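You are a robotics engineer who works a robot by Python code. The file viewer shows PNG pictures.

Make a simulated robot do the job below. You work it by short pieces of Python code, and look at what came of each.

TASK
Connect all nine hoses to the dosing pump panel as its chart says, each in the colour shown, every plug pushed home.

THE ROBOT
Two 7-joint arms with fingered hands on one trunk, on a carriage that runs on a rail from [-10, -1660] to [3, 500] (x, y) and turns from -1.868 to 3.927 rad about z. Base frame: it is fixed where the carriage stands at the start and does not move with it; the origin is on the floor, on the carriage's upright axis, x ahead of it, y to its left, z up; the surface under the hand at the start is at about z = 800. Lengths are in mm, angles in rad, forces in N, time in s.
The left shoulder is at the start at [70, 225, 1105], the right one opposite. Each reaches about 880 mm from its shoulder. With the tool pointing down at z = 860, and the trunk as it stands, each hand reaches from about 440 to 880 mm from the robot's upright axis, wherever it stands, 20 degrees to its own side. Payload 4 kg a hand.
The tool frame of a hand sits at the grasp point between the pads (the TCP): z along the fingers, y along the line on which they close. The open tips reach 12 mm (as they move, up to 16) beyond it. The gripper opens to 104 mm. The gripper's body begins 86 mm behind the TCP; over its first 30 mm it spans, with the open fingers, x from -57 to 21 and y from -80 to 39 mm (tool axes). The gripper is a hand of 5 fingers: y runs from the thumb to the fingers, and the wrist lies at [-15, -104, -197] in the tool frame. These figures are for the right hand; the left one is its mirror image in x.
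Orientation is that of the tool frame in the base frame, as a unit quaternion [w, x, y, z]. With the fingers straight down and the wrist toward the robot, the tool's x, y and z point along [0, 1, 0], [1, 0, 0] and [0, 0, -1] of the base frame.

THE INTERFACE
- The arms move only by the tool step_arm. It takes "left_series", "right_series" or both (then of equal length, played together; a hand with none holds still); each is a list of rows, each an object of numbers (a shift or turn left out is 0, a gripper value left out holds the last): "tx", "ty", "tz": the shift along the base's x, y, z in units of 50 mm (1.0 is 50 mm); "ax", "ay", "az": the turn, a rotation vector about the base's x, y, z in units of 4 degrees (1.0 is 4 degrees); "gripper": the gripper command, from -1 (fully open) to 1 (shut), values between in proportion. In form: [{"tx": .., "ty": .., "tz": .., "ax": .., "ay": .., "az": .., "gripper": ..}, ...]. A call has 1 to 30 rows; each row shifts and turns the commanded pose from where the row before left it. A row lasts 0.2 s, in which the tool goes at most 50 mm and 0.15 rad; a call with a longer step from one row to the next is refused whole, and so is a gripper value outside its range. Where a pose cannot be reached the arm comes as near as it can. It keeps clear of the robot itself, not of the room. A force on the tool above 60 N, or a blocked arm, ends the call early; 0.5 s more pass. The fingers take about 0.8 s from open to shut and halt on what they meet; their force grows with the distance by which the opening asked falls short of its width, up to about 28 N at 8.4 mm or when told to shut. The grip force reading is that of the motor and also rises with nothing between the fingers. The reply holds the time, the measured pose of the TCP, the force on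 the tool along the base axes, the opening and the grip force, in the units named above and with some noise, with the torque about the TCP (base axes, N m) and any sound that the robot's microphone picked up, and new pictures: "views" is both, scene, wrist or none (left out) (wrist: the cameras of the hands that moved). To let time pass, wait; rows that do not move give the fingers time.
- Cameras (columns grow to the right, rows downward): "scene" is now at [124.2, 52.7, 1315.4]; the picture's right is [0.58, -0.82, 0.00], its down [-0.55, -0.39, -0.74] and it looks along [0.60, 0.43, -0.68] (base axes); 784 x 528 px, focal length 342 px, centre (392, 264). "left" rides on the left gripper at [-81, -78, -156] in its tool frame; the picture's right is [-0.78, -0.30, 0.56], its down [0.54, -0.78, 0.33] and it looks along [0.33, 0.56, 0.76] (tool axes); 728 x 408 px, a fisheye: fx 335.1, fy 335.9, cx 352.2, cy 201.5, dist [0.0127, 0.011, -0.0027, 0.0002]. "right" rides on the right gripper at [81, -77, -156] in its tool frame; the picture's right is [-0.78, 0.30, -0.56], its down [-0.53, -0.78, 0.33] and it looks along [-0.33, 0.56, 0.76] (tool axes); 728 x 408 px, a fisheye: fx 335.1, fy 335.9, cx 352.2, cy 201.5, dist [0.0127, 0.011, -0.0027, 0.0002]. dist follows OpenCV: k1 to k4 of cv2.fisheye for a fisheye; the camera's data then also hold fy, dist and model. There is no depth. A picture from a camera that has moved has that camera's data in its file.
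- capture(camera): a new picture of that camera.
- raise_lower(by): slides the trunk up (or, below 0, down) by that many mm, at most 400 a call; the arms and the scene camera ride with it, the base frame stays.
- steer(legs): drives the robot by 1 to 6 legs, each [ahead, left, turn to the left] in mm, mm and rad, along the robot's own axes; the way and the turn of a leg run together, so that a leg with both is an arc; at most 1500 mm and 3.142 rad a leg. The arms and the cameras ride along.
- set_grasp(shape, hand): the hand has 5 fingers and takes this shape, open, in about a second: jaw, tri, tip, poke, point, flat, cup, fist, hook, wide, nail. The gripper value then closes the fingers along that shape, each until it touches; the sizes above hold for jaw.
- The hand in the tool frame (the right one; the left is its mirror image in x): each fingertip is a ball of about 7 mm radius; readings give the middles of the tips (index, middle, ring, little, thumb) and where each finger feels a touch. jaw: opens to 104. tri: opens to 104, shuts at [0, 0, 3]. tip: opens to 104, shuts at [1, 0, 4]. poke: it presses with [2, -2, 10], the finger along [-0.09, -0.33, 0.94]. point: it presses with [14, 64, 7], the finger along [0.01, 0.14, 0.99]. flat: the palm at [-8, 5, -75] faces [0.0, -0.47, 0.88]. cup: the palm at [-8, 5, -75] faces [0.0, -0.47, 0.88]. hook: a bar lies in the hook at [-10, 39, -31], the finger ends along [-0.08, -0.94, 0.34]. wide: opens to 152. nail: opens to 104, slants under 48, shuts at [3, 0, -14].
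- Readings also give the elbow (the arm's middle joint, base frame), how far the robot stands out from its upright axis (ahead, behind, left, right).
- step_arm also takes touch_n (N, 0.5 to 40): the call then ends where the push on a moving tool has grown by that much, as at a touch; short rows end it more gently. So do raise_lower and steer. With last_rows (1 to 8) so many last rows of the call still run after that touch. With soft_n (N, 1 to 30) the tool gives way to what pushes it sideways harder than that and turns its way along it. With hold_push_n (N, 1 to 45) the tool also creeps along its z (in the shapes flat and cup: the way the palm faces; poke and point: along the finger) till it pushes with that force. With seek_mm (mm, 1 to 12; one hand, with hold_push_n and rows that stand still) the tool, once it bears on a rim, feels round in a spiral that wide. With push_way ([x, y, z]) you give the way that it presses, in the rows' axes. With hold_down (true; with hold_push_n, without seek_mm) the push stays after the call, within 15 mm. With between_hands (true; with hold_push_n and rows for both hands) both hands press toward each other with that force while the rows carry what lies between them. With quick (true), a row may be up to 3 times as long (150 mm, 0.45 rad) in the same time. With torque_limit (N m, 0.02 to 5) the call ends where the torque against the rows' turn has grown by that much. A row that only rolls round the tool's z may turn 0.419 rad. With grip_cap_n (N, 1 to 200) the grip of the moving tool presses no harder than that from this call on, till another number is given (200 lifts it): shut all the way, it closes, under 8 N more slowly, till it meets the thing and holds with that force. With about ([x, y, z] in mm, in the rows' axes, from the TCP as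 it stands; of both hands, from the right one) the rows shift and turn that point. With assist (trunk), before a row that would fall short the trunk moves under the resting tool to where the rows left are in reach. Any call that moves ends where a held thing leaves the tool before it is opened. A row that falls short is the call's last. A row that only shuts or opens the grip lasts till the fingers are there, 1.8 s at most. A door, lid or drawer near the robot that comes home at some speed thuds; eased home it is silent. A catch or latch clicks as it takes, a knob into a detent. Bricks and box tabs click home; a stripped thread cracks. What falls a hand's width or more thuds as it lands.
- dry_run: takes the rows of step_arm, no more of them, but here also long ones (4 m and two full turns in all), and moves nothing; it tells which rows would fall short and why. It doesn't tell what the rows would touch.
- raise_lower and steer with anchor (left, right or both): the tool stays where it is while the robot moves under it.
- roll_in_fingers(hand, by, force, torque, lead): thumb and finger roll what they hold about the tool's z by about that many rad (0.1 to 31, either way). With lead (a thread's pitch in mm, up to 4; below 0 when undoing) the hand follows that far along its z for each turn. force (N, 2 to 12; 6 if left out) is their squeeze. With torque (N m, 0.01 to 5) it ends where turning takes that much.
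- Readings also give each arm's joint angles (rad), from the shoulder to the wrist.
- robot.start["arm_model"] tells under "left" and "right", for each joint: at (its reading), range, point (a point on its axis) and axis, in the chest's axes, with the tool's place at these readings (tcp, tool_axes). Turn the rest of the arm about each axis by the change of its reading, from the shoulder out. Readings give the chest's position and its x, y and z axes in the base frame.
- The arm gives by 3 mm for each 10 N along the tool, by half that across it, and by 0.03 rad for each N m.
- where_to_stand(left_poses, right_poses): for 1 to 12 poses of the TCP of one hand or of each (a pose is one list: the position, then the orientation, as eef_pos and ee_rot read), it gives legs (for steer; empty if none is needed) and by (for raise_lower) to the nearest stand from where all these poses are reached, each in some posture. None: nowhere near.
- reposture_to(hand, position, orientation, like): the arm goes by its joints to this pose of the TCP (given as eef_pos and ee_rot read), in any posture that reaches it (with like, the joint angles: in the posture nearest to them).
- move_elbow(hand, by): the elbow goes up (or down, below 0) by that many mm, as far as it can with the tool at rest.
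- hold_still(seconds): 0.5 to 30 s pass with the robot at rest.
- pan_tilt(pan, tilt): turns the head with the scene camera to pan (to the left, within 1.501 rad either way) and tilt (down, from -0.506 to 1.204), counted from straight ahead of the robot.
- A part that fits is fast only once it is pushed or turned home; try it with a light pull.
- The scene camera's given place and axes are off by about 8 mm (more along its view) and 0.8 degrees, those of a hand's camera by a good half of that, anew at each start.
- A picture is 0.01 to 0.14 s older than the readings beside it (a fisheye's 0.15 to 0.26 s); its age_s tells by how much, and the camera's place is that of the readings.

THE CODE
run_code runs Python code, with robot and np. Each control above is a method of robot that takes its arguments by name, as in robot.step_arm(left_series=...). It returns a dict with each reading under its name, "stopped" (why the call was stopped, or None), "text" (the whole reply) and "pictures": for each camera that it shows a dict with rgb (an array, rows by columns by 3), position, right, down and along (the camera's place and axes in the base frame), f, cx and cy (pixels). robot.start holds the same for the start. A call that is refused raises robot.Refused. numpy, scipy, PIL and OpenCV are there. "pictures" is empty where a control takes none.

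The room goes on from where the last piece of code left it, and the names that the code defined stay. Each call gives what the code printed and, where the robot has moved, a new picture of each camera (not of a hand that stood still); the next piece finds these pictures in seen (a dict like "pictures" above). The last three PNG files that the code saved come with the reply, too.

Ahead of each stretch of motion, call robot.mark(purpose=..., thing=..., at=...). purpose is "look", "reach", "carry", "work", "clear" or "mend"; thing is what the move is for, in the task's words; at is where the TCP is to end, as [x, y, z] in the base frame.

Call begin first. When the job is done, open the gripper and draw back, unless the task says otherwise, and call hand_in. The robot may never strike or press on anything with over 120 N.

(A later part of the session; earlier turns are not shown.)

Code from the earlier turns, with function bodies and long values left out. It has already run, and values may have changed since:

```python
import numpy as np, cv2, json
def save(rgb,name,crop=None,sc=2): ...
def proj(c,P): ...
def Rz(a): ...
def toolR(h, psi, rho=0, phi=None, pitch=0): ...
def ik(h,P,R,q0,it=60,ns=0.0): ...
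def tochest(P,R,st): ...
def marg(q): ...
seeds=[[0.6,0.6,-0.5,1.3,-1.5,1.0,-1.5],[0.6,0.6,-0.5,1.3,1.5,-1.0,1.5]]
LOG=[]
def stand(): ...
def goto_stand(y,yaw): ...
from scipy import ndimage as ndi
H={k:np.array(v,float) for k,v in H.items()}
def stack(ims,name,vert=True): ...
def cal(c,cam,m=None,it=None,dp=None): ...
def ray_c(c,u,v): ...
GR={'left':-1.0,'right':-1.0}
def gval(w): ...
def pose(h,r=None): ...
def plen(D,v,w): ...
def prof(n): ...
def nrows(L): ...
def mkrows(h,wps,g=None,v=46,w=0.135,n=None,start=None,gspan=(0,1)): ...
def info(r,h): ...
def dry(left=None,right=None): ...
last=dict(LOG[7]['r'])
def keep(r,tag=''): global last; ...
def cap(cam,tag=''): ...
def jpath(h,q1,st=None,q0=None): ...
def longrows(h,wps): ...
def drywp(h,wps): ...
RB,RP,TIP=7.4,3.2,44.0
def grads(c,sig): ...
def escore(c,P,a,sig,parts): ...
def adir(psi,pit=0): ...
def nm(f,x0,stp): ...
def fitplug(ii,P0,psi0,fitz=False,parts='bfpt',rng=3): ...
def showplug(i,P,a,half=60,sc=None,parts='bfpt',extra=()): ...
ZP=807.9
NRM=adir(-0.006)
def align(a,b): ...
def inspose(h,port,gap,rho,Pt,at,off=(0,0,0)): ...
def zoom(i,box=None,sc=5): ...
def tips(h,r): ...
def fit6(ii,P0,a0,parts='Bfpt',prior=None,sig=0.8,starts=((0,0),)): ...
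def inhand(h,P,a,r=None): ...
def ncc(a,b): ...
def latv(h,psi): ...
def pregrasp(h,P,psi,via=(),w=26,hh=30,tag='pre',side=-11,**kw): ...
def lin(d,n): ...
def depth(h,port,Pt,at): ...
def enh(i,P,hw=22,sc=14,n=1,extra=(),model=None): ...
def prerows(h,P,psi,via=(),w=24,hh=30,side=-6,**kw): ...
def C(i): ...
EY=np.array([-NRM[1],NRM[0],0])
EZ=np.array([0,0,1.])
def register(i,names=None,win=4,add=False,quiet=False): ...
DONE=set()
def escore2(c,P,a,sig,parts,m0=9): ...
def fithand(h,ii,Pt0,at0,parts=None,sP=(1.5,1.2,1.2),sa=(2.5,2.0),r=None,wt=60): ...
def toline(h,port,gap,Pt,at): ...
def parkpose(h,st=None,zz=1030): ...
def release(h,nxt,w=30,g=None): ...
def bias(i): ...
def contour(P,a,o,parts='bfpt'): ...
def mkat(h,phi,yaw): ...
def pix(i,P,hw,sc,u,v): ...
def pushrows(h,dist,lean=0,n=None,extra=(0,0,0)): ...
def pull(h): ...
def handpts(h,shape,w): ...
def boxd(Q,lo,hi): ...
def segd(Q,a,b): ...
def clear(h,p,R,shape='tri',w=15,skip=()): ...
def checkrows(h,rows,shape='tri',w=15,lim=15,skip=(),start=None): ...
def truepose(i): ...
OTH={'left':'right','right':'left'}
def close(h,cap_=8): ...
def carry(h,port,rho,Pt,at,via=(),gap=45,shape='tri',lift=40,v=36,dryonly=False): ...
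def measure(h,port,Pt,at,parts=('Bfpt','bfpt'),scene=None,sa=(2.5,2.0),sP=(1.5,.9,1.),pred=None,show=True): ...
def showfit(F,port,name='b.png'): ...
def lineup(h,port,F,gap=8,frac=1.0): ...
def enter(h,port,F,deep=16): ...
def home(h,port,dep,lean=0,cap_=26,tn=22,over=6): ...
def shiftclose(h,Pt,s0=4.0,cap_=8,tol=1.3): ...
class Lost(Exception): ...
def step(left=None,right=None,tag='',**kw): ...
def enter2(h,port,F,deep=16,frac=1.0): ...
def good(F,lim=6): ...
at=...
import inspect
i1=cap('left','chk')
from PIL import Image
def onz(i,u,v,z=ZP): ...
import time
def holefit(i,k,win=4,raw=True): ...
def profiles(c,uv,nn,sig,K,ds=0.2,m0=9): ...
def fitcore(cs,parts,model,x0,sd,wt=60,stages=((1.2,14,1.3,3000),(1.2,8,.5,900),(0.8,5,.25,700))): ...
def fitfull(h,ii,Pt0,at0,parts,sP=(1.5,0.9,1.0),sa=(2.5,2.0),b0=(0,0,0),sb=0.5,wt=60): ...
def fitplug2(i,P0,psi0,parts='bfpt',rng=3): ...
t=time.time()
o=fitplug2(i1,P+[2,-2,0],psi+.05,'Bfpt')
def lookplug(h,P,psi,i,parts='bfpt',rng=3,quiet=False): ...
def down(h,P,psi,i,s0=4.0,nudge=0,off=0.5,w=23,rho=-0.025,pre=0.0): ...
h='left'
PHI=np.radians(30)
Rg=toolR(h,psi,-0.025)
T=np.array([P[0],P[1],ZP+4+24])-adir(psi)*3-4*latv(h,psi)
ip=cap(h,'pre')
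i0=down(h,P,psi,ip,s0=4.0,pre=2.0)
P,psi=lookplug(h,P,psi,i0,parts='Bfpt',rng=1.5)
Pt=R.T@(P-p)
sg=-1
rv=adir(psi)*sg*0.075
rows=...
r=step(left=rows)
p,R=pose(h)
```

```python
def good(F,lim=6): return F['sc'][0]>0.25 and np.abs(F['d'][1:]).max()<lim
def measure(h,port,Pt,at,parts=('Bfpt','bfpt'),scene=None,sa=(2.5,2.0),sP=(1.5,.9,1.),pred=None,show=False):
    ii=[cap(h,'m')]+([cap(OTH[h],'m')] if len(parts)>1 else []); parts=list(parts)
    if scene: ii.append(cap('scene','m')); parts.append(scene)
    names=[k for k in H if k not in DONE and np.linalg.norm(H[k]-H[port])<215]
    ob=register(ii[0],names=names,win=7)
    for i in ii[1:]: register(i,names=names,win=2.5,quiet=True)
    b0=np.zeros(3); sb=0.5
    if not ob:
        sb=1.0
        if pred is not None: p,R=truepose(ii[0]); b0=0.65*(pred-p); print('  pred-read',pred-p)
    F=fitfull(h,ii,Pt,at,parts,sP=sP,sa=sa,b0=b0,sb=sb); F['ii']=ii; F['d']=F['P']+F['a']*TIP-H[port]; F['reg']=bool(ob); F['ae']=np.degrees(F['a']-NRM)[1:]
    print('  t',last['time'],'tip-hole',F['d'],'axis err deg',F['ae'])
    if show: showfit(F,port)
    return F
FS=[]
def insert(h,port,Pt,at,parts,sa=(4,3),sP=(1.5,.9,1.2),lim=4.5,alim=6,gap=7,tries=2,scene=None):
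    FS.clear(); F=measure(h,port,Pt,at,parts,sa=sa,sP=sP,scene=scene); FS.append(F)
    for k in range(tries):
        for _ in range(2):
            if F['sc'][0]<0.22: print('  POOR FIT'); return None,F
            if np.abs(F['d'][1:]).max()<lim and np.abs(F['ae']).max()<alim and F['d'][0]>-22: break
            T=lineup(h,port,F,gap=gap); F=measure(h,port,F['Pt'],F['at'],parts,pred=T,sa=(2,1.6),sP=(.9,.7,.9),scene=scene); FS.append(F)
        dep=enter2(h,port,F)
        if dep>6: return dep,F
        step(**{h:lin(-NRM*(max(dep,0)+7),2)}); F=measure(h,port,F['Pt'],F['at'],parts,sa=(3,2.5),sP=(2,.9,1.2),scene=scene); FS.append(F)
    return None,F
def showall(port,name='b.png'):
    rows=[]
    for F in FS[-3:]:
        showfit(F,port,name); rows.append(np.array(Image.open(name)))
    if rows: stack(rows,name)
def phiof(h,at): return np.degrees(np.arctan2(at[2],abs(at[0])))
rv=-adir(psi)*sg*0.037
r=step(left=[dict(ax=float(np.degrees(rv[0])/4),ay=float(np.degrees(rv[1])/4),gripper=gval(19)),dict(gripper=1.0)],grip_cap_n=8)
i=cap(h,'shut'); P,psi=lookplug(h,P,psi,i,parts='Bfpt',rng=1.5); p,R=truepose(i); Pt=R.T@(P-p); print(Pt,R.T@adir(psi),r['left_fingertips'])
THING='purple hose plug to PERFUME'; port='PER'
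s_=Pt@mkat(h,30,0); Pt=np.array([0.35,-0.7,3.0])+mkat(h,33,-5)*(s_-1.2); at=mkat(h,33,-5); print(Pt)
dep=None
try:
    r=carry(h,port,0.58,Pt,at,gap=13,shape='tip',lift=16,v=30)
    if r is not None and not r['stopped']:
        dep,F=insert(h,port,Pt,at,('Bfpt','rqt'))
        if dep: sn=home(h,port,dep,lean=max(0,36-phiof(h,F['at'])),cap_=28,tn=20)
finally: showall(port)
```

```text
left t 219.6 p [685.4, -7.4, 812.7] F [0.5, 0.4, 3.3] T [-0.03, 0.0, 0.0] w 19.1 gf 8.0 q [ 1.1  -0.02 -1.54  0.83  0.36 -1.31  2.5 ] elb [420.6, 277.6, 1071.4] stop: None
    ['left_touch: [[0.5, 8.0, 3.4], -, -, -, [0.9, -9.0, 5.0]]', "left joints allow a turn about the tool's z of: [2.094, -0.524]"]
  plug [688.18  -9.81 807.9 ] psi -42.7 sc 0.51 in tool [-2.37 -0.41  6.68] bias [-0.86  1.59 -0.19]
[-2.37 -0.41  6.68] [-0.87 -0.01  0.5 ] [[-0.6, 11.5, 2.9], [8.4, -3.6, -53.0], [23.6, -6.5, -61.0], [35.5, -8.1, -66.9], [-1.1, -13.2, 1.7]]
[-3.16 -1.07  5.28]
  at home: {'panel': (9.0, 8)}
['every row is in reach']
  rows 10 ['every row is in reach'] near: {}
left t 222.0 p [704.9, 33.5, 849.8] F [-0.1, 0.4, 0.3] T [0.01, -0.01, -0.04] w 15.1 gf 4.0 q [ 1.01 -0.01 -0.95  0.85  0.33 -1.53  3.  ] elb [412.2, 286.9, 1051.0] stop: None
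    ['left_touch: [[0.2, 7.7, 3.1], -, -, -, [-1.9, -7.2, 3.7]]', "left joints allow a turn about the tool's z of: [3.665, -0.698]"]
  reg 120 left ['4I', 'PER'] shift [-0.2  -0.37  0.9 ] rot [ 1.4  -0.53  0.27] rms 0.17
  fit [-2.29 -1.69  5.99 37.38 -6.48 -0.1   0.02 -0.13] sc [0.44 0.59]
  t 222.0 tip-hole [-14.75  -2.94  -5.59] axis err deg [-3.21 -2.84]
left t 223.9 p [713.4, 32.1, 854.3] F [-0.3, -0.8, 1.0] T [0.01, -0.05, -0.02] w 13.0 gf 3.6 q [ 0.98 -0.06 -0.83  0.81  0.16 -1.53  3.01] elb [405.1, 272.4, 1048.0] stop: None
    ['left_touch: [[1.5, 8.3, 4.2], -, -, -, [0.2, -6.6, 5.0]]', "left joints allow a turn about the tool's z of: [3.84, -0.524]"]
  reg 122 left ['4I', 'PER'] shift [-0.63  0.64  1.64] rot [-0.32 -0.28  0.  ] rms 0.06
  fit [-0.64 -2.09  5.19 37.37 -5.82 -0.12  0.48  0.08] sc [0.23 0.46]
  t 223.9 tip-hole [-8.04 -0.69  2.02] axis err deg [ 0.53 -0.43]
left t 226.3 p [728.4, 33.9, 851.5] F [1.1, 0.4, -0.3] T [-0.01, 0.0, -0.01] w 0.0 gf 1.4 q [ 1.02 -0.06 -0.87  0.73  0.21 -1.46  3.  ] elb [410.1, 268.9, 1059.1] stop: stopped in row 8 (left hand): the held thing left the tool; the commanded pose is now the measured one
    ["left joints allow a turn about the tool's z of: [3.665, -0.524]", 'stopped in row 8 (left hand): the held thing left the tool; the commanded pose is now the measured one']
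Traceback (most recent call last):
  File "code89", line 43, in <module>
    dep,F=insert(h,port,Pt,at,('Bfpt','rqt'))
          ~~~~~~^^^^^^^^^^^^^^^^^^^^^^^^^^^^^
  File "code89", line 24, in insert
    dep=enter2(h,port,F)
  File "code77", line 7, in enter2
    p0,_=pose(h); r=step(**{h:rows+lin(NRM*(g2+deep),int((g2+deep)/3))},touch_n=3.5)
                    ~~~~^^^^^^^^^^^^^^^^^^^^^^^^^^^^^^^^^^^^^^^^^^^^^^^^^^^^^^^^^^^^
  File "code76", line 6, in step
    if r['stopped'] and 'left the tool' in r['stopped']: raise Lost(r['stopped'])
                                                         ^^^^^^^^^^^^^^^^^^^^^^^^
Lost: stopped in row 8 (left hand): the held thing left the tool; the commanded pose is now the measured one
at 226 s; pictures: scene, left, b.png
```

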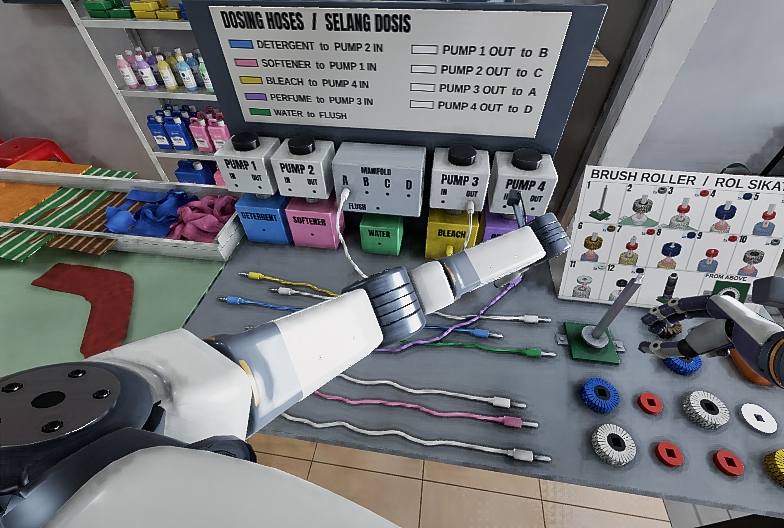

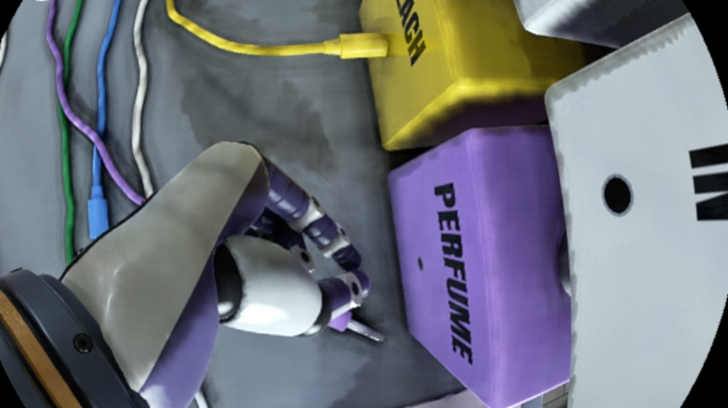

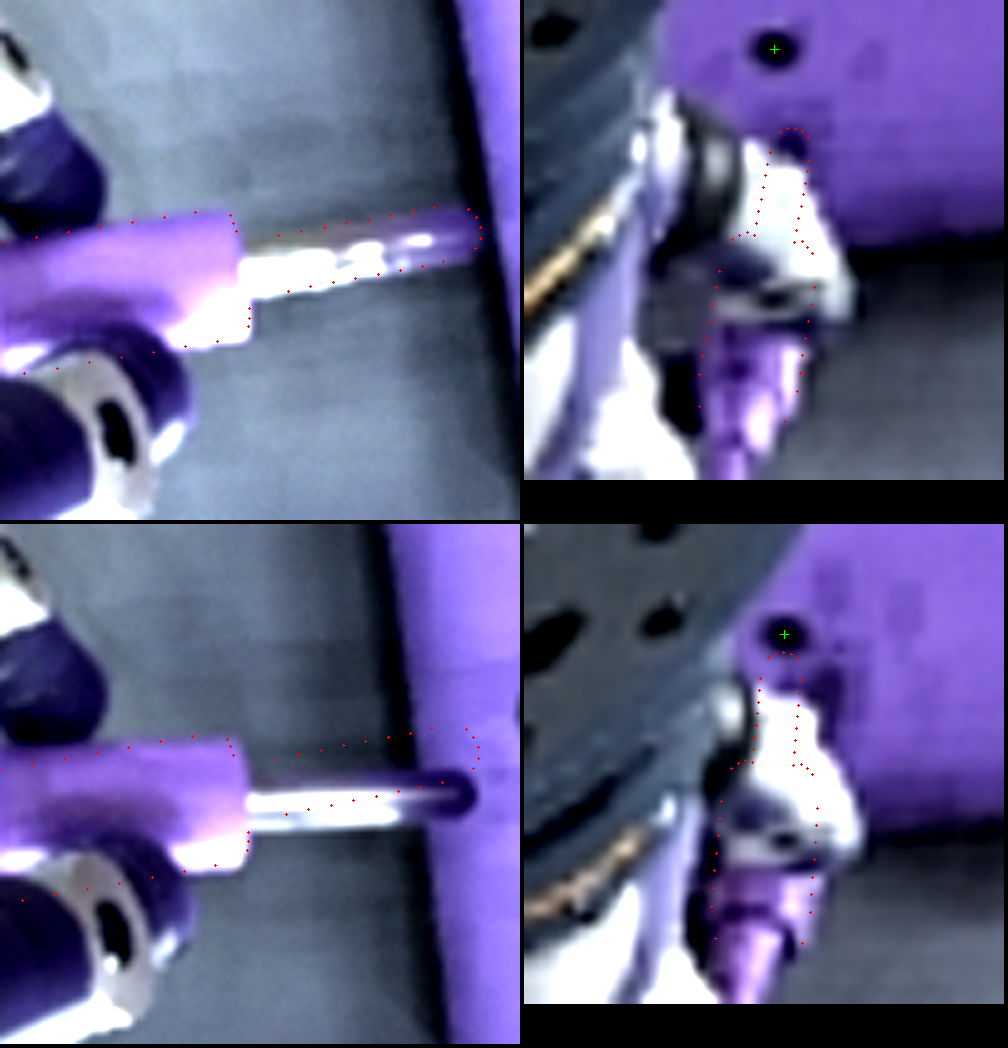

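```python
i1=cap('left','drop'); i2=cap('right','drop'); i3=cap('scene','drop')
register(i1,win=7); register(i2,win=2.5); register(i3,win=2.5)
Pb=onz(i1,380,338); psi=np.radians(-40); P,psi,sc_=fitplug2(i1,Pb-adir(psi)*42,psi,'Bfpt',3); print(P,np.degrees(psi),sc_)
stack([showplug(i1,P,adir(psi)),showplug(i2,P,adir(psi))],'a.png',vert=False)
PHI=np.radians(4); Pt4=np.array([-4.,-.5,4.6]); at4=mkat('left',4,-3)
for rho in (-0.2,-0.1,-0.05,0,0.05,0.1):
    T,Ri=inspose('left','PER',-32,rho,Pt4,at4); print(rho,T,{k:x for k,x in clear('left',T,Ri,'tri').items() if x[0]<25},'cam',T+Ri@[-82,-87,-163])
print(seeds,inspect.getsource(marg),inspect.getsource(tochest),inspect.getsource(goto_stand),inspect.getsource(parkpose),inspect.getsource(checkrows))
Rg=toolR('left',psi)
res=[]
for y in (220,100,0,-100,-200,-300,-400):
  for yaw in (-0.7,-0.35,0,0.35):
    for z in (1226,1330):
        st=(y,yaw,z); o=[]; q=np.array(last['left_joint angles'])
        for (T,Rr) in [(P+[0,0,4],Rg),inspose('left','PER',15,-0.05,Pt4,at4),inspose('left','PER',-33,-0.05,Pt4,at4)]:
            q,e,pts=ik('left',*tochest(T,Rr,st),q,ns=0.5); o.append(marg(q) if e<0.01 else -e)
        res.append((min(o),y,yaw,z,np.round(o,2),q.round(2),(Rz(yaw)@pts[3]+[0,y,z]).round()))
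for r_ in sorted(res,key=lambda t:-t[0])[:14]: print(r_[1:])
```

```text
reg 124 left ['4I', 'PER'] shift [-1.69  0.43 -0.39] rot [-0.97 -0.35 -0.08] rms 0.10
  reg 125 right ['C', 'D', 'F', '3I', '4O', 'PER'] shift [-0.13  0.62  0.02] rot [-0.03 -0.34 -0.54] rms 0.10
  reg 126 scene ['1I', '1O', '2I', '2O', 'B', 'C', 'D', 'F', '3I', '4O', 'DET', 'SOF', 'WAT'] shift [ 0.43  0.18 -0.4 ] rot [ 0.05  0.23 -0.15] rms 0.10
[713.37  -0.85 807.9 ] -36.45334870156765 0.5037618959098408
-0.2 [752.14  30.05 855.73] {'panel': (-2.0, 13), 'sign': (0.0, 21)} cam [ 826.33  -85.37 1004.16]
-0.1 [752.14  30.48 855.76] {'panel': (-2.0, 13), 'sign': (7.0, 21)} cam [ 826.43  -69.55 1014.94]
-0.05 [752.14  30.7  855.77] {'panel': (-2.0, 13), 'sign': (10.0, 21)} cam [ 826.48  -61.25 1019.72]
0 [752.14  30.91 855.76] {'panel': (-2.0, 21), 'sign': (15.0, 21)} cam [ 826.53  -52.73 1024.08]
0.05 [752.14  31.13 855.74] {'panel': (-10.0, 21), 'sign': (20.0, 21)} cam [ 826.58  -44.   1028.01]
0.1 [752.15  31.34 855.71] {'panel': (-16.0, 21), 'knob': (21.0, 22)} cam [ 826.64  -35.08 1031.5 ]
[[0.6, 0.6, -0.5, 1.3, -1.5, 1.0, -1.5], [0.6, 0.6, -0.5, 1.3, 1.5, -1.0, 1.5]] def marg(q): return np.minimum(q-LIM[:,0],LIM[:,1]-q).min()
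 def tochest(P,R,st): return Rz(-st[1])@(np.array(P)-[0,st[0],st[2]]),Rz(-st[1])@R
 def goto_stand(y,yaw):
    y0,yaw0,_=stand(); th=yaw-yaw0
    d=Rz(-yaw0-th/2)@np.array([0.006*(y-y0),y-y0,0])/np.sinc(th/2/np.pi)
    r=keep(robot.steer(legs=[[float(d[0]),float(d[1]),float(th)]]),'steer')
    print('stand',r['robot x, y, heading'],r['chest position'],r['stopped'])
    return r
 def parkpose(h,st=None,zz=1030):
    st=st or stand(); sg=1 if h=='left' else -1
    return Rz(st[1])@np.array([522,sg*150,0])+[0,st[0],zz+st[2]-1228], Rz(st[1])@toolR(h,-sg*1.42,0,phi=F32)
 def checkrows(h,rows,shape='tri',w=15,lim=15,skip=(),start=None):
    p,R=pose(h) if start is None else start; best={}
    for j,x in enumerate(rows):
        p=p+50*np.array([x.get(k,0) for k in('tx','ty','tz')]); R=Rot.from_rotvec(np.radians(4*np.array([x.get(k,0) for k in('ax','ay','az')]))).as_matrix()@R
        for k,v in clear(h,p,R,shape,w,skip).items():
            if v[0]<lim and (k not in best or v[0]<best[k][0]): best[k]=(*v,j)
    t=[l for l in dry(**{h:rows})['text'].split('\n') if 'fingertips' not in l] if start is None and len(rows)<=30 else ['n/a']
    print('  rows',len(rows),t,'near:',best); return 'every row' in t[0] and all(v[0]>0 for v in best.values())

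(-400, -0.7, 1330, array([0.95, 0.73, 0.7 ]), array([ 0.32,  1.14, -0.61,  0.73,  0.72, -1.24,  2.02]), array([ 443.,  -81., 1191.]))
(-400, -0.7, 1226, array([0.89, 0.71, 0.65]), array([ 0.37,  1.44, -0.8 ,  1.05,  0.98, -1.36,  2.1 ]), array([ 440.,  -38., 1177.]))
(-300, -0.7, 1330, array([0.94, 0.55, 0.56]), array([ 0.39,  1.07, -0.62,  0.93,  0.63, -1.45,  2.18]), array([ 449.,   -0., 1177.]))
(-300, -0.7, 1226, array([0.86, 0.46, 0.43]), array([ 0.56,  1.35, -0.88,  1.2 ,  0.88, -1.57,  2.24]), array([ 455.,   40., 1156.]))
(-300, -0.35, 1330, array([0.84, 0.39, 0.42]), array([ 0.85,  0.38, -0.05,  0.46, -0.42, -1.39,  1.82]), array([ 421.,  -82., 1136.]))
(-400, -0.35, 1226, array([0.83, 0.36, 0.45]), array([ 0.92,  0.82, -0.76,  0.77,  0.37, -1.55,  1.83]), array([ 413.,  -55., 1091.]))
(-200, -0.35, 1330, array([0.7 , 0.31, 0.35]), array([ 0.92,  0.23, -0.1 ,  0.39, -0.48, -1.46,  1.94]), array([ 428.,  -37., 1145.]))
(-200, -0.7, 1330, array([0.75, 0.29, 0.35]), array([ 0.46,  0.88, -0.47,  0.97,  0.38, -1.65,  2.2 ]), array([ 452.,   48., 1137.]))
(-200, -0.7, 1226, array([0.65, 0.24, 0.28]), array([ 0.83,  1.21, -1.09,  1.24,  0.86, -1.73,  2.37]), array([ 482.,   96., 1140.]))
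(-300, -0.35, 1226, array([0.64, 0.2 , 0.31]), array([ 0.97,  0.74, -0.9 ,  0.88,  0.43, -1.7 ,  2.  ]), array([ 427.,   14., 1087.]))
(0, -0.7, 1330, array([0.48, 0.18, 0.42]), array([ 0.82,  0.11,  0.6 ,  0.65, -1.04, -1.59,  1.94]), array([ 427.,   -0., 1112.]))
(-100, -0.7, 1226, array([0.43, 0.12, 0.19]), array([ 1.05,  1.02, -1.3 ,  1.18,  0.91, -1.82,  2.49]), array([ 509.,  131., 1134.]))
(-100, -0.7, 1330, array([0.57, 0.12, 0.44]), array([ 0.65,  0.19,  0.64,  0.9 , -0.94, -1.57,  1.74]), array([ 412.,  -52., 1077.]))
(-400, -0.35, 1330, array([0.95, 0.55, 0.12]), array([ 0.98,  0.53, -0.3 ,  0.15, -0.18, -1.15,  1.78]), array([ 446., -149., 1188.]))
at 226 s; pictures: a.png
```

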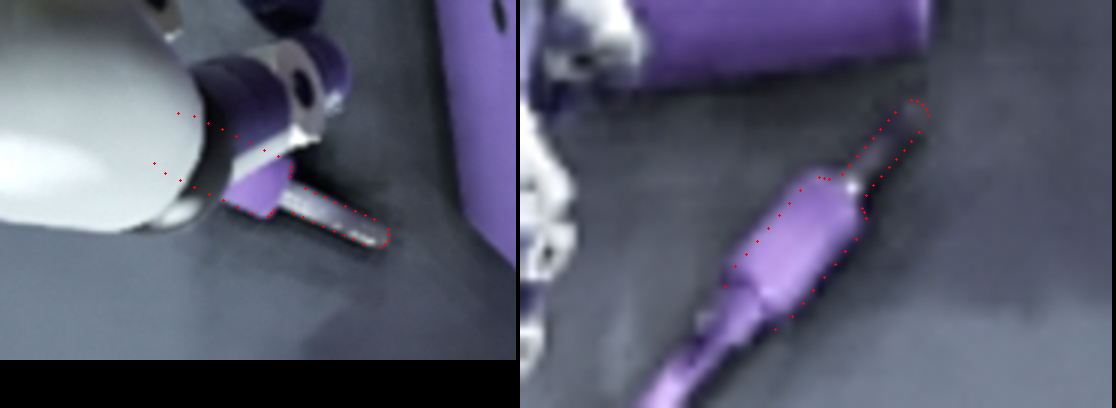

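```python
ims=[]
for hh,ii in (('right',[26]),('right',[27]),('right',[29]),('right',[30]),('right',[31]),('right',[32]),('left',[80]),('left',[81]),('left',[83]),('left',[104]),('left',[112]),('left',[120]),('left',[122])):
    i=ii[0]; best=None
    if LOG[i]['cam']!=hh: print(i,'cam',LOG[i]['cam']); continue
    p,R=truepose(i); sg=1 if hh=='right' else -1; print(i,hh,LOG[i]['r']['time'],'rho %.2f'%np.arcsin(sg*R[2,1]*(-1 if hh=='right' else 1)),end=' ')
    import io,contextlib
    for ph in (20,30,40):
        with contextlib.redirect_stdout(io.StringIO()): Fx=fitfull(hh,ii,np.array([sg*2.5,-.8,5.5]),mkat(hh,ph,-2),['Bfpt'],sP=(3,.8,1.2),sa=(6,3.5))
        if best is None or Fx['sc'][0]>best['sc'][0]: best=Fx
    print(best['x'][:5],best['sc'],'a',best['a'])
    if i in(32,83,122): ims.append(showplug(i,best['P'],best['a'],parts='Bfpt'))
stack(ims,'a.png',False)
```

```text
26 right 48.0 rho 0.00 [-0.04 -0.63  5.01 28.86  3.  ] [0.42] a [0.44 0.9  0.05]
27 right 49.8 rho 0.00 [-0.98 -1.25  5.74 38.79 -3.71] [0.34] a [ 0.33  0.94 -0.12]
29 right 51.3 rho 0.00 [ 1.74 -1.6   6.01 38.07 -1.59] [0.32] a [ 0.37  0.92 -0.11]
30 right 52.1 rho 0.00 [ 0.87 -1.43  5.87 35.63 -4.68] [0.37] a [ 0.32  0.95 -0.07]
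31 right 53.2 rho 0.00 [ 1.37 -1.56  5.95 37.31 -4.05] [0.37] a [ 0.33  0.94 -0.1 ]
32 right 55.5 rho 0.28 [ 0.1  -1.11  6.04 25.04 -3.81] [0.38] a [0.84 0.51 0.21]
80 left 138.8 rho 0.00 [-3.23 -0.48  4.92 30.88  1.6 ] [0.55] a [ 0.07 -1.   -0.02]
81 left 142.3 rho 0.44 [-3.15 -1.9   6.34 29.84 -2.88] [0.41] a [ 1.    0.08 -0.04]
83 left 143.3 rho 0.44 [-3.07 -1.85  6.27 28.32 -2.1 ] [0.4] a [ 1.   -0.   -0.02]
104 left 194.1 rho 0.45 [-4.66 -1.91  6.07 27.88 -5.28] [0.39] a [ 1.   -0.06  0.01]
112 left 208.2 rho 0.69 [-4.05 -0.63  5.49 35.64 -6.5 ] [0.39] a [ 0.98 -0.15 -0.1 ]
120 left 222.0 rho 0.58 [-2.25 -1.46  6.08 37.   -7.12] [0.44] a [ 1.   -0.07 -0.04]
122 left 223.9 rho 0.58 [ -0.99  -1.24   5.68  44.7  -10.68] [0.43] a [ 0.99 -0.14 -0.07]
at 226 s; pictures: a.png
```

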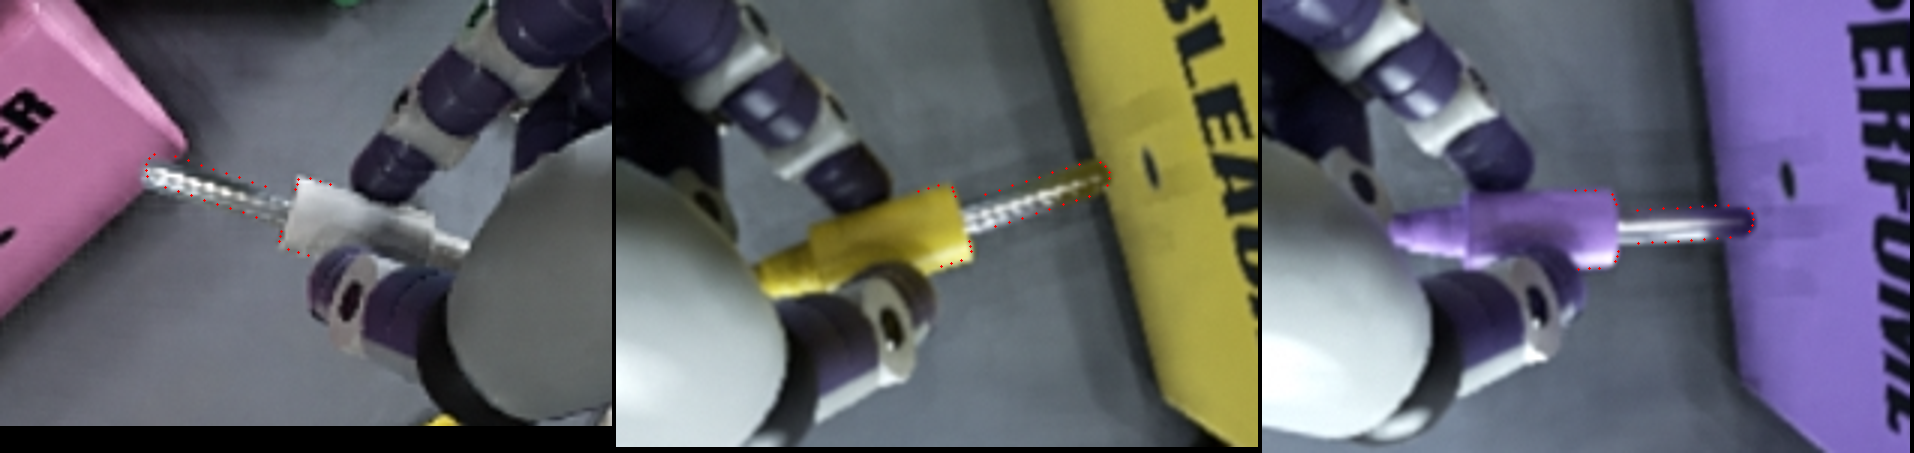

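```python
st=stand(); q=np.array(last['left_joint angles']); Rg=toolR('left',psi); print(np.degrees(PHI),P,np.degrees(psi))
for (T,Rr) in [(P+[0,0,4]-adir(psi)*5,Rg),inspose('left','3I',45,0.85,Pt4,at4),inspose('left','3I',-33,0.85,Pt4,at4)]:
    q,e,pts=ik('left',*tochest(T,Rr,st),q,ns=0.5); print(T,q,'%.3f %.2f'%(e,marg(q)),{k:x for k,x in clear('left',T,Rr,'tri',24).items() if x[0]<30})
drywp('left',[(np.array([650,20,890.]),toolR('left',psi,0,np.radians(15))),(P+[0,0,4]-adir(psi)*5,Rg)])
PtR=np.array([4.,-.5,4.6]); atR=mkat('right',4,-3)
for rho in (0.9,0.95,1.0,1.05,1.1):
    T,Ri=inspose('right','PER',-32,rho,PtR,atR); print(rho,{k:x for k,x in clear('right',T,Ri,'tri').items() if x[0]<25},'cam',T+Ri@[82,-87,-163])
    T,Ri=inspose('left','DET',-32,rho,Pt4,at4); print('   DET',{k:x for k,x in clear('left',T,Ri,'tri').items() if x[0]<25},'cam',T+Ri@[-82,-87,-163])
for y in (430,330,230):
  for yaw in (0.35,0.0):
    st=(y,yaw,1226); o=[]; q=np.array(seeds[1])
    for (T,Rr) in [(np.array([478,520,812.]),toolR('right',np.pi/2)),(np.array([635,630,812.]),toolR('right',np.pi/2)),inspose('right','PER',45,1.0,PtR,atR),inspose('right','PER',-33,1.0,PtR,atR),inspose('right','4I',-33,.85,PtR,atR),inspose('right','4I',-33,.25,PtR,atR)]:
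        q,e,pts=ik('right',*tochest(T,Rr,st),q,ns=0.5); o.append(marg(q) if e<0.01 else -e)
    print(y,yaw,np.round(o,2))
save(C(i3)['rgb'],'b.png',(200,120,620,420),3); Image.fromarray(C(i2)['rgb']).resize((1456,816)).save('c.png')
```

```text
4.0 [713.37  -0.85 807.9 ] -36.45334870156765
[709.34   2.12 811.9 ] [ 1.2  -0.35 -1.06  0.1   0.22 -1.37  1.94] 0.166 0.05 {'panel': (25.0, 2), 'post': (24.0, 21)}
[676.64 199.18 989.06] [ 1.8   2.57  1.42  0.03  2.71 -2.01 -3.  ] 4.714 0.00 {}
[754.64 198.72 989.06] [-1.15  2.57  1.1   0.03  2.23 -2.01 -3.  ] 2.127 0.00 {'panel': (-0.0, 0)}
['left hand would fall short: row 2 (row 2: the arm is stretched; short by 42.0 mm and 0.087 rad; no clear posture reaches the last pose from here; with assist the robot looks for a place from which the rows are in reach)']
0.9 {'panel': (-12.0, 21), 'sign': (13.0, 17)} cam [ 826.53  -53.49 1023.71]
   DET {'panel': (-12.0, 21), 'tray': (-10.0, 4)} cam [ 832.17  743.4  1022.21]
0.95 {'panel': (-5.0, 21), 'sign': (11.0, 17)} cam [ 826.47  -62.   1019.31]
   DET {'panel': (-5.0, 21), 'tray': (-13.0, 4)} cam [ 832.22  751.9  1017.82]
1.0 {'panel': (-2.0, 13), 'sign': (8.0, 17)} cam [ 826.42  -70.27 1014.5 ]
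   DET {'panel': (-3.0, 13), 'tray': (-14.0, 4)} cam [ 832.27  760.18 1013.  ]
1.05 {'panel': (-2.0, 13), 'sign': (6.0, 17)} cam [ 826.38  -78.29 1009.27]
   DET {'panel': (-3.0, 13), 'tray': (-15.0, 17)} cam [ 832.32  768.2  1007.77]
1.1 {'panel': (-2.0, 13), 'sign': (4.0, 17)} cam [ 826.33  -86.05 1003.65]
   DET {'panel': (-3.0, 13), 'tray': (-20.0, 17)} cam [ 832.36  775.95 1002.16]
430 0.35 [ 0.36  0.56  0.57 -0.15 -1.59 -0.31]
430 0.0 [ 0.48  0.   -0.05 -0.29 -0.15 -0.02]
330 0.35 [0.35 0.21 0.69 0.42 0.43 0.26]
330 0.0 [ 0.24 -1.08 -3.1  -3.57 -4.07 -4.17]
230 0.35 [ 0.33 -0.45  0.73  0.64  0.47  0.23]
230 0.0 [-0.23 -0.89 -3.96 -4.91 -3.9  -3.37]
at 226 s; pictures: scene, b.png, c.png
```

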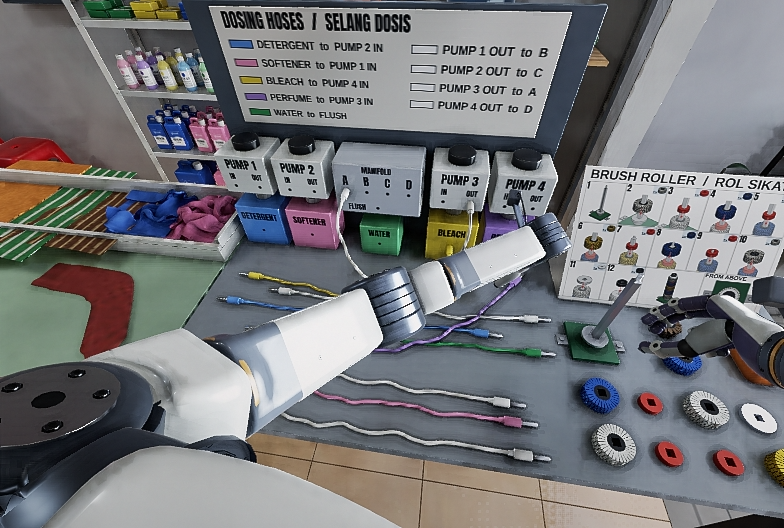

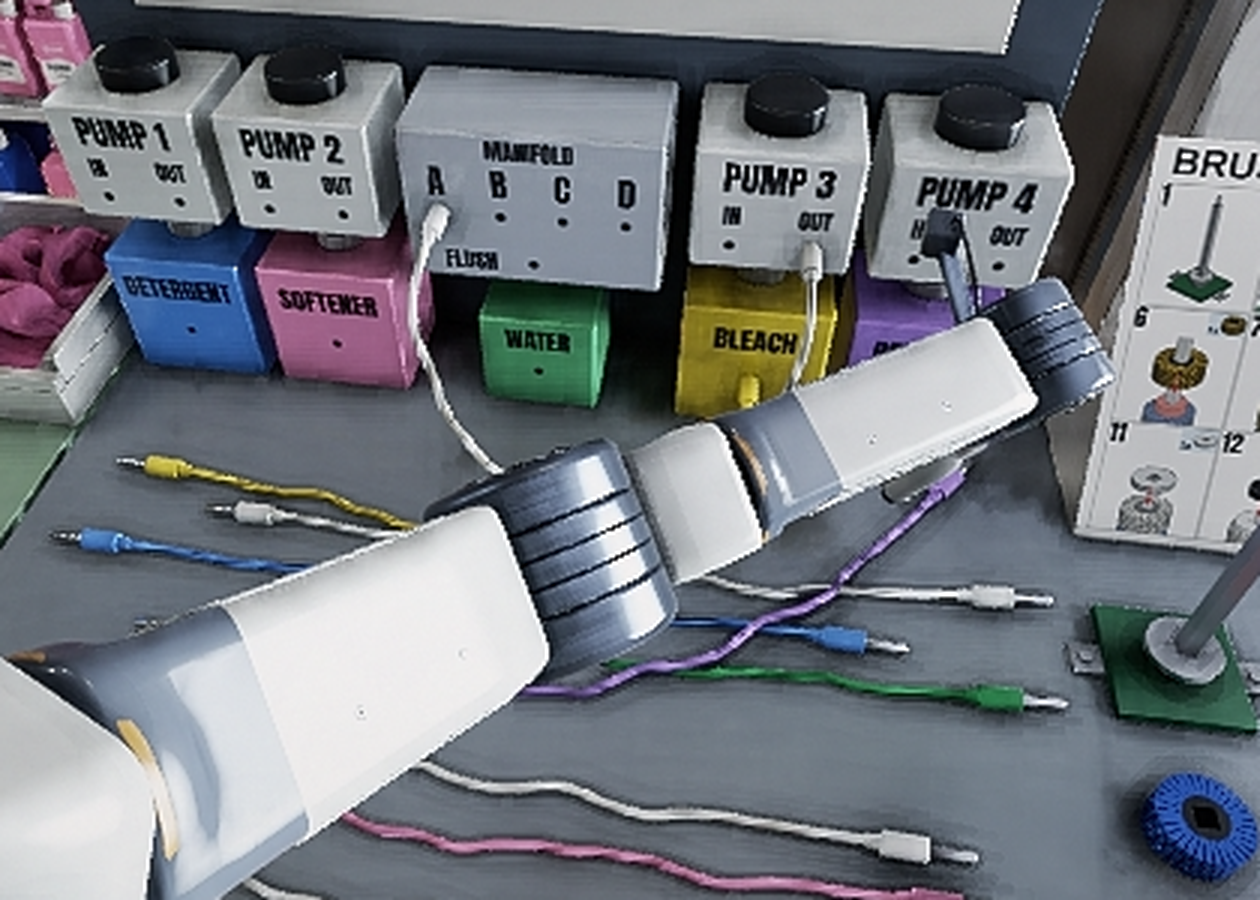

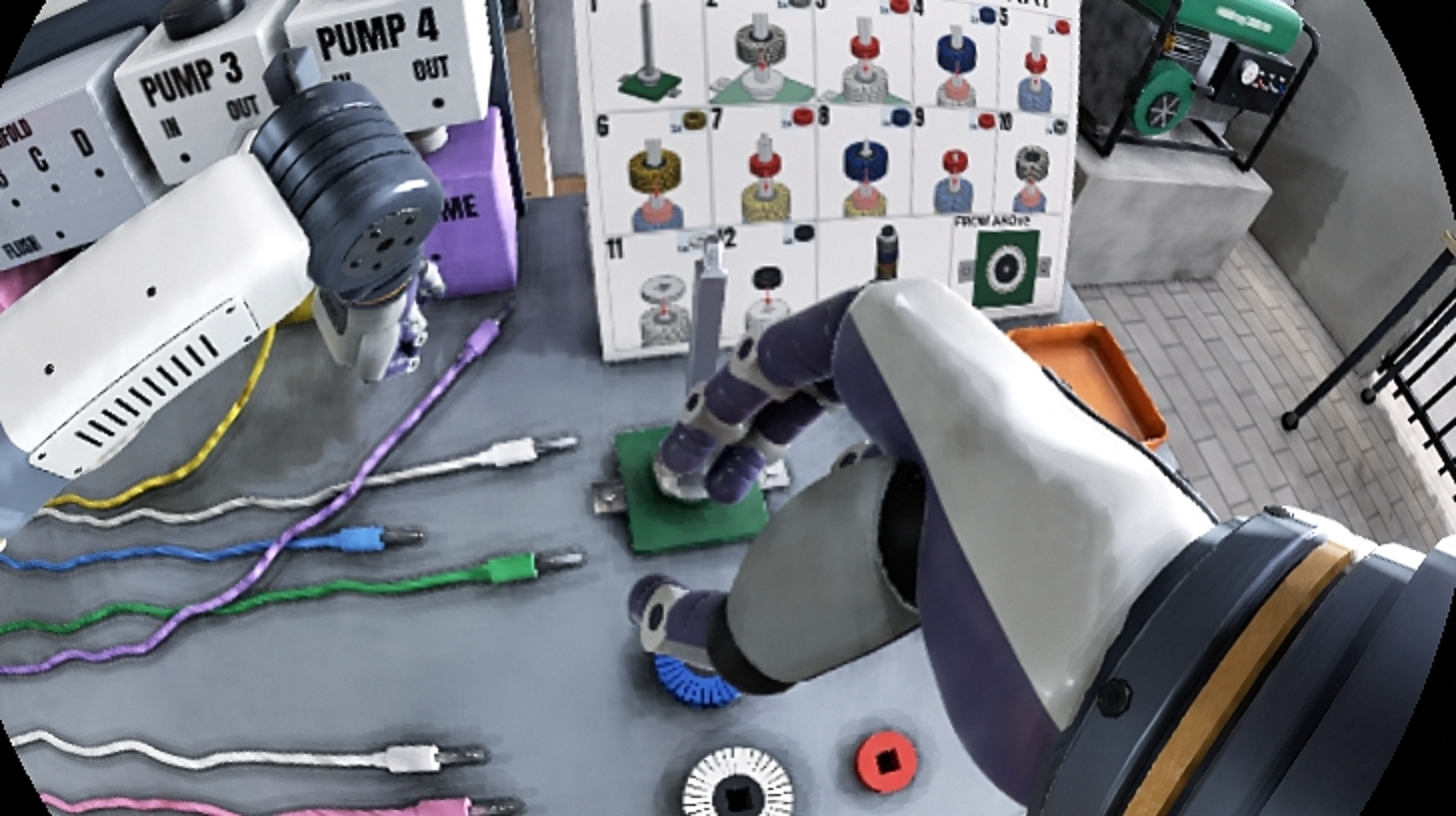

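```python
def reach(h,poses,st,q0=None):
    o=[]; q=np.array(q0 if q0 is not None else (seeds[1] if h=='right' else [0.9,0.2,-0.9,1.1,0.4,-1.3,2.0])); qs=[]
    for T,Rr in poses:
        q1,e,pts=ik(h,*tochest(T,Rr,st),q,ns=0.5); o.append(marg(q1) if e<0.01 else -e); qs.append(q1)
        if e<0.01: q=q1
    return np.round(o,2),qs
ps=[(P+[0,0,4]-adir(psi)*5,Rg),inspose('left','3I',45,0.85,Pt4,at4),inspose('left','3I',-33,0.85,Pt4,at4)]
for y in (140,90,40,-10):
    for yaw in (-0.5,-0.35,-0.2):
        o,qs=reach('left',ps,(y,yaw,1226)); print(y,yaw,o,qs[0].round(2),qs[2].round(2))
for k in (94,95,96,97): 
    r=LOG[k]['r']; print(k,LOG[k]['cam'],LOG[k]['tag'],r['time'],r['left_eef_pos'],r['left_joint angles'],r['robot x, y, heading'])
print(pose('right')[0],parkpose('right')[0])
```

```text
140 -0.5 [0.35 0.47 0.51] [ 1.01  0.16 -1.02  0.79  0.26 -1.65  1.98] [ 1.29  1.02 -1.21  1.22  1.54 -1.49  2.32]
140 -0.35 [0.22 0.5  0.5 ] [ 1.13 -0.18 -1.06  0.32  0.23 -1.44  1.9 ] [ 1.36  0.75 -1.25  1.05  1.5  -1.51  2.26]
140 -0.2 [-0.16  0.51  0.48] [ 1.1  -0.24 -1.1   0.43  0.19 -1.49  1.9 ] [ 1.4   0.45 -1.22  0.8   1.43 -1.53  2.16]
90 -0.5 [0.3  0.52 0.51] [ 0.93  0.31 -0.97  1.01  0.25 -1.71  1.96] [ 1.26  1.11 -1.17  1.22  1.56 -1.5   2.23]
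90 -0.35 [0.41 0.51 0.49] [ 1.03  0.07 -1.08  0.74  0.26 -1.59  1.93] [ 1.35  0.84 -1.24  1.06  1.52 -1.52  2.19]
90 -0.2 [0.06 0.49 0.47] [ 1.17 -0.34 -1.04  0.12  0.2  -1.3   1.82] [ 1.39  0.55 -1.22  0.83  1.46 -1.54  2.1 ]
40 -0.5 [0.28 0.53 0.49] [ 0.85  0.44 -0.93  1.17  0.26 -1.73  1.94] [ 1.21  1.18 -1.12  1.2   1.57 -1.51  2.13]
40 -0.35 [0.36 0.5  0.48] [ 0.96  0.22 -1.04  0.96  0.25 -1.65  1.9 ] [ 1.33  0.92 -1.22  1.05  1.54 -1.53  2.1 ]
40 -0.2 [0.37 0.49 0.46] [ 1.06 -0.03 -1.13  0.67  0.27 -1.52  1.86] [ 1.38  0.63 -1.21  0.83  1.47 -1.55  2.02]
-10 -0.5 [0.28 0.55 0.47] [ 0.79  0.57 -0.9   1.3   0.29 -1.72  1.93] [ 1.15  1.24 -1.05  1.15  1.58 -1.53  2.02]
-10 -0.35 [0.34 0.49 0.46] [ 0.89  0.35 -0.98  1.11  0.24 -1.67  1.87] [ 1.31  0.98 -1.19  1.    1.54 -1.55  1.99]
-10 -0.2 [0.44 0.48 0.44] [ 1.    0.12 -1.09  0.88  0.25 -1.57  1.84] [ 1.37  0.69 -1.19  0.79  1.47 -1.57  1.92]
94 left m 167.0 [675.2, 139.0, 988.6] [0.995, 0.363, -0.576, 1.344, 0.845, -1.915, 2.492] [4.0, 220.1, -0.36]
95 right m 167.0 [675.2, 139.0, 988.6] [0.995, 0.363, -0.576, 1.344, 0.845, -1.915, 2.492] [4.0, 220.1, -0.36]
96 left m 168.4 [713.7, 140.1, 988.4] [1.107, 0.312, -0.576, 1.066, 0.845, -1.874, 2.382] [4.0, 220.1, -0.36]
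97 right m 168.4 [713.7, 140.1, 988.4] [1.107, 0.312, -0.576, 1.066, 0.845, -1.874, 2.382] [4.0, 220.1, -0.36]
[ 434.4 -101.2 1027.2] [ 435.7  -104.07 1026.9 ]
at 226 s; pictures: none, as the robot has not moved
```

```python
def goto_stand(y,yaw,**kw):
    y0,yaw0,_=stand(); th=yaw-yaw0
    d=Rz(-yaw0-th/2)@np.array([0.006*(y-y0),y-y0,0])/np.sinc(th/2/np.pi)
    r=keep(robot.steer(legs=[[float(d[0]),float(d[1]),float(th)]],**kw),'steer')
    print('stand',r['robot x, y, heading'],r['chest position'],r['stopped'])
    return r
h='left'; Rp=toolR(h,np.radians(-34),0.08,np.radians(14)); Tp=np.array([662,22,872.])
rows=mkrows(h,[(Tp,Rp)],g=gval(60),v=30)
if checkrows(h,rows,'tip',30):
    print({k:x for k,x in clear(h,Tp,Rp,'tri',104).items() if x[0]<60})
    robot.mark(purpose="mend",thing="purple hose plug (slipped onto the table)",at=[709.,2.,812.])
    step(left=rows); keep(robot.set_grasp(shape='tri',hand='left')); GR[h]=-1.0
    goto_stand(90,-0.358,anchor='left'); print(pose(h)[0],last['left_joint angles'])
```

```text
rows 10 ['every row is in reach'] near: {}
{'panel': (55.0, 2)}
left t 228.7 p [662.0, 21.9, 872.3] F [0.1, -0.3, 0.7] T [0.03, -0.01, 0.01] w 57.7 gf 0.1 q [ 1.11 -0.03 -1.19  0.89  0.38 -1.7   2.21] elb [424.5, 270.1, 1083.7] stop: None
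    ["left joints allow a turn about the tool's z of: [2.094, -0.524]"]
stand [-0.7, 93.7, -0.35] [-0.9, 92.1, 1226.5] None
[660.8  24.4 872.4] [1.007, 0.374, -1.168, 1.384, 0.436, -1.792, 2.222]
at 233 s; pictures: scene, right, left
```

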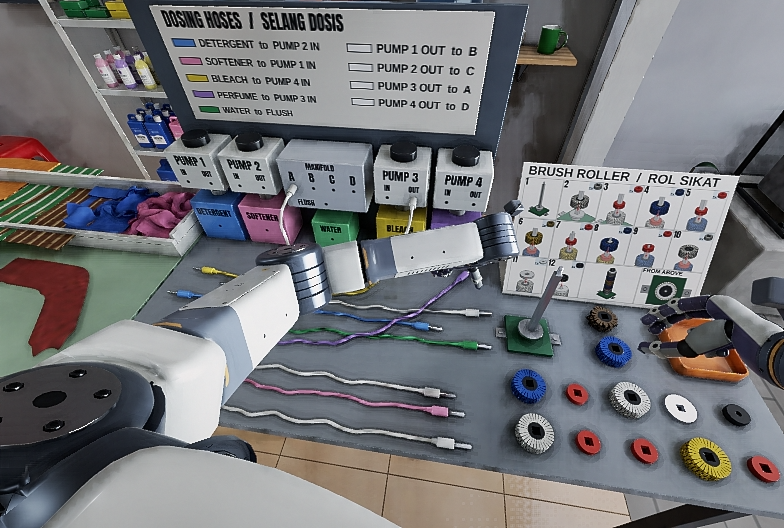

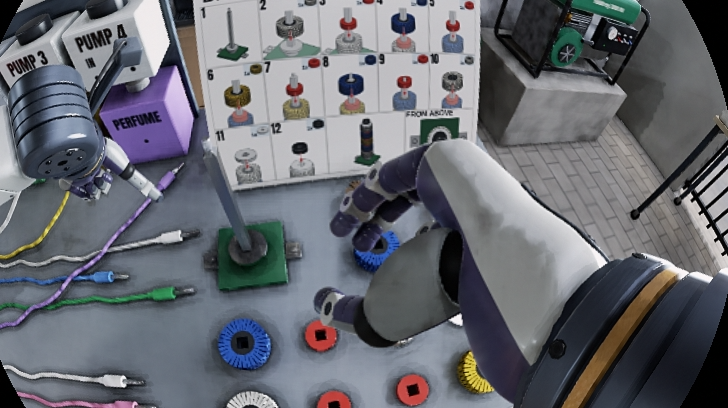

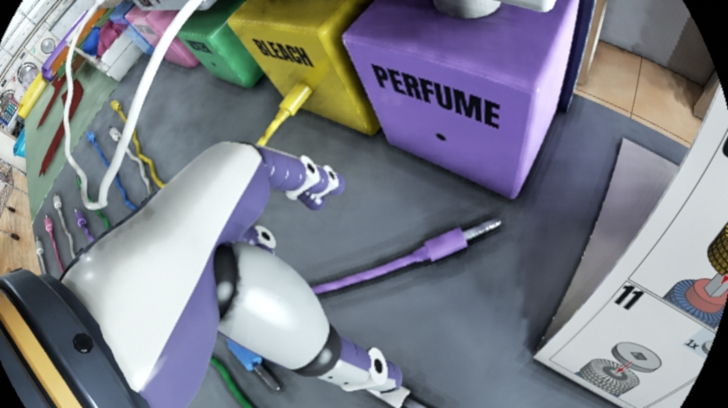

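```python
def down(h,P,psi,i,s0=4.0,nudge=0,off=0.5,w=23,rho=0.008,pre=0.0):
    n_=latv(h,psi); a_=adir(psi); Rg=toolR(h,psi,rho); st=truepose(i)
    if nudge:
        T0=P-a_*s0+n_*3; T0[2]=818.5; T1=T0+n_*(nudge+3.5)
        rows=mkrows(h,[(T0+[0,0,8],Rg,6),(T0,Rg,3),(T1,Rg)],v=11,start=st); r=step(**{h:rows}); return cap(h,'nudge')
    T0=P-a_*s0+n_*off; T0[2]=815.0
    step(**{h:mkrows(h,[(T0+[0,0,min(12,max(0.5,(st[0][2]-815)*.6))],Rg,8),(T0,Rg)],v=16,start=st,g=gval(w))})
    step(**{h:[dict(tz=-0.03)]*7},touch_n=3+pre); return cap(h,'open')
def shiftclose(h,Pt,s0=4.0,cap_=8,tol=1.3):
    p,R=pose(h); at0=mkat(h,np.degrees(PHI),0); a=R@at0; s_=Pt@at0; ds=s_-s0; d=a*ds*(abs(ds)>tol)+R[:,1]*np.clip(Pt[1]+0.5,-2,2)*(abs(Pt[1]+.5)>2.5); d[2]=0
    rows=lin(d,2) if np.linalg.norm(d)>0.5 else []
    r=step(**{h:rows+[dict(gripper=1.0)]},grip_cap_n=cap_); i=cap(h,'shut'); register(i,win=6,quiet=True); p,R=truepose(i)
    P0=p+a*(s_-d@a)-R[:,1]*.5
    P,psi,sc_=fitplug2(i,P0,np.arctan2(a[1],a[0]),parts='Bfpt',rng=1.5); Pt=R.T@(P-p); at=R.T@adir(psi); print('  held',Pt,at,'s %.1f sc %.2f'%(Pt@at0,sc_))
    return r.get(h+'_touch'),Pt,at
PHI=np.radians(4)
i=cap(h,'far'); P,psi=lookplug(h,P,psi,i)
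Rg=toolR(h,psi); T=np.array([P[0],P[1],ZP+4+24])-adir(psi)*4-4*latv(h,psi)
rows=mkrows(h,[(T+[-6,4,22],Rg,18),(T,Rg)],g=gval(24),gspan=(0,0.7),v=30)
if checkrows(h,rows,'tri',40,lim=25):
    step(left=rows); ip=cap(h,'pre'); P,psi=lookplug(h,P,psi,ip)
    i0=down(h,P,psi,ip,s0=5.5,pre=1.0); P,psi=lookplug(h,P,psi,i0,parts='Bfpt',rng=1.5)
    p,R=truepose(i0); Pt=R.T@(P-p); print(Pt)
    stack([showplug(ip,P,adir(psi)),showplug(i0,P,adir(psi))],'a.png',vert=False)
```

```text
plug [713.87   0.4  807.9 ] psi -37.3 sc 0.52 in tool [-41.14  13.37  76.46] bias [0.14 1.71 0.73]
  rows 5 ['every row is in reach'] near: {'panel': (21.0, 2, 4), 'post': (24.0, 21, 4)}
left t 237.0 p [708.8, -0.9, 835.2] F [-0.3, -0.1, -1.6] T [0.01, -0.04, 0.02] w 26.0 gf 1.5 q [ 1.11  0.12 -1.23  0.81  0.43 -1.64  1.97] elb [437.4, 192.1, 1080.5] stop: None
    ["left joints allow a turn about the tool's z of: [2.793, -0.349]"]
  plug [714.15   1.35 807.9 ] psi -37.7 sc 0.48 in tool [-2.93  2.8  26.98] bias [-0.02  2.85 -0.56]
left t 237.9 p [710.8, 1.3, 816.3] F [0.4, -0.3, -0.4] T [0.0, 0.02, 0.02] w 22.0 gf 0.0 q [ 1.08  0.11 -1.23  0.78  0.41 -1.58  1.97] elb [433.2, 185.6, 1071.4] stop: None
    ["left joints allow a turn about the tool's z of: [1.745, -0.349]"]
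left t 239.6 p [710.5, 2.2, 812.3] F [-0.4, -0.1, 1.5] T [0.02, 0.0, 0.01] w 22.9 gf 0.0 q [ 1.08  0.1  -1.23  0.76  0.41 -1.57  1.97] elb [436.5, 188.8, 1071.8] stop: stopped in row 6 (left hand): the force on the tool changed by as much as was asked; the commanded pose now lies on the row's line, as far along as the tool got
    ['left_touch: [-, [12.5, 15.6, 11.2], -, -, -]', "left joints allow a turn about the tool's z of: [1.745, -0.349]", "stopped in row 6 (left hand): the force on the tool changed by as much as was asked; the commanded pose now lies on the row's line, as far along as the tool got"]
  plug [713.03   0.57 807.9 ] psi -36.9 sc 0.50 in tool [-3.51 -0.09  6.97] bias [-0.57  0.89  2.31]
[-3.51 -0.09  6.97]
at 240 s; pictures: scene, left, a.png
```

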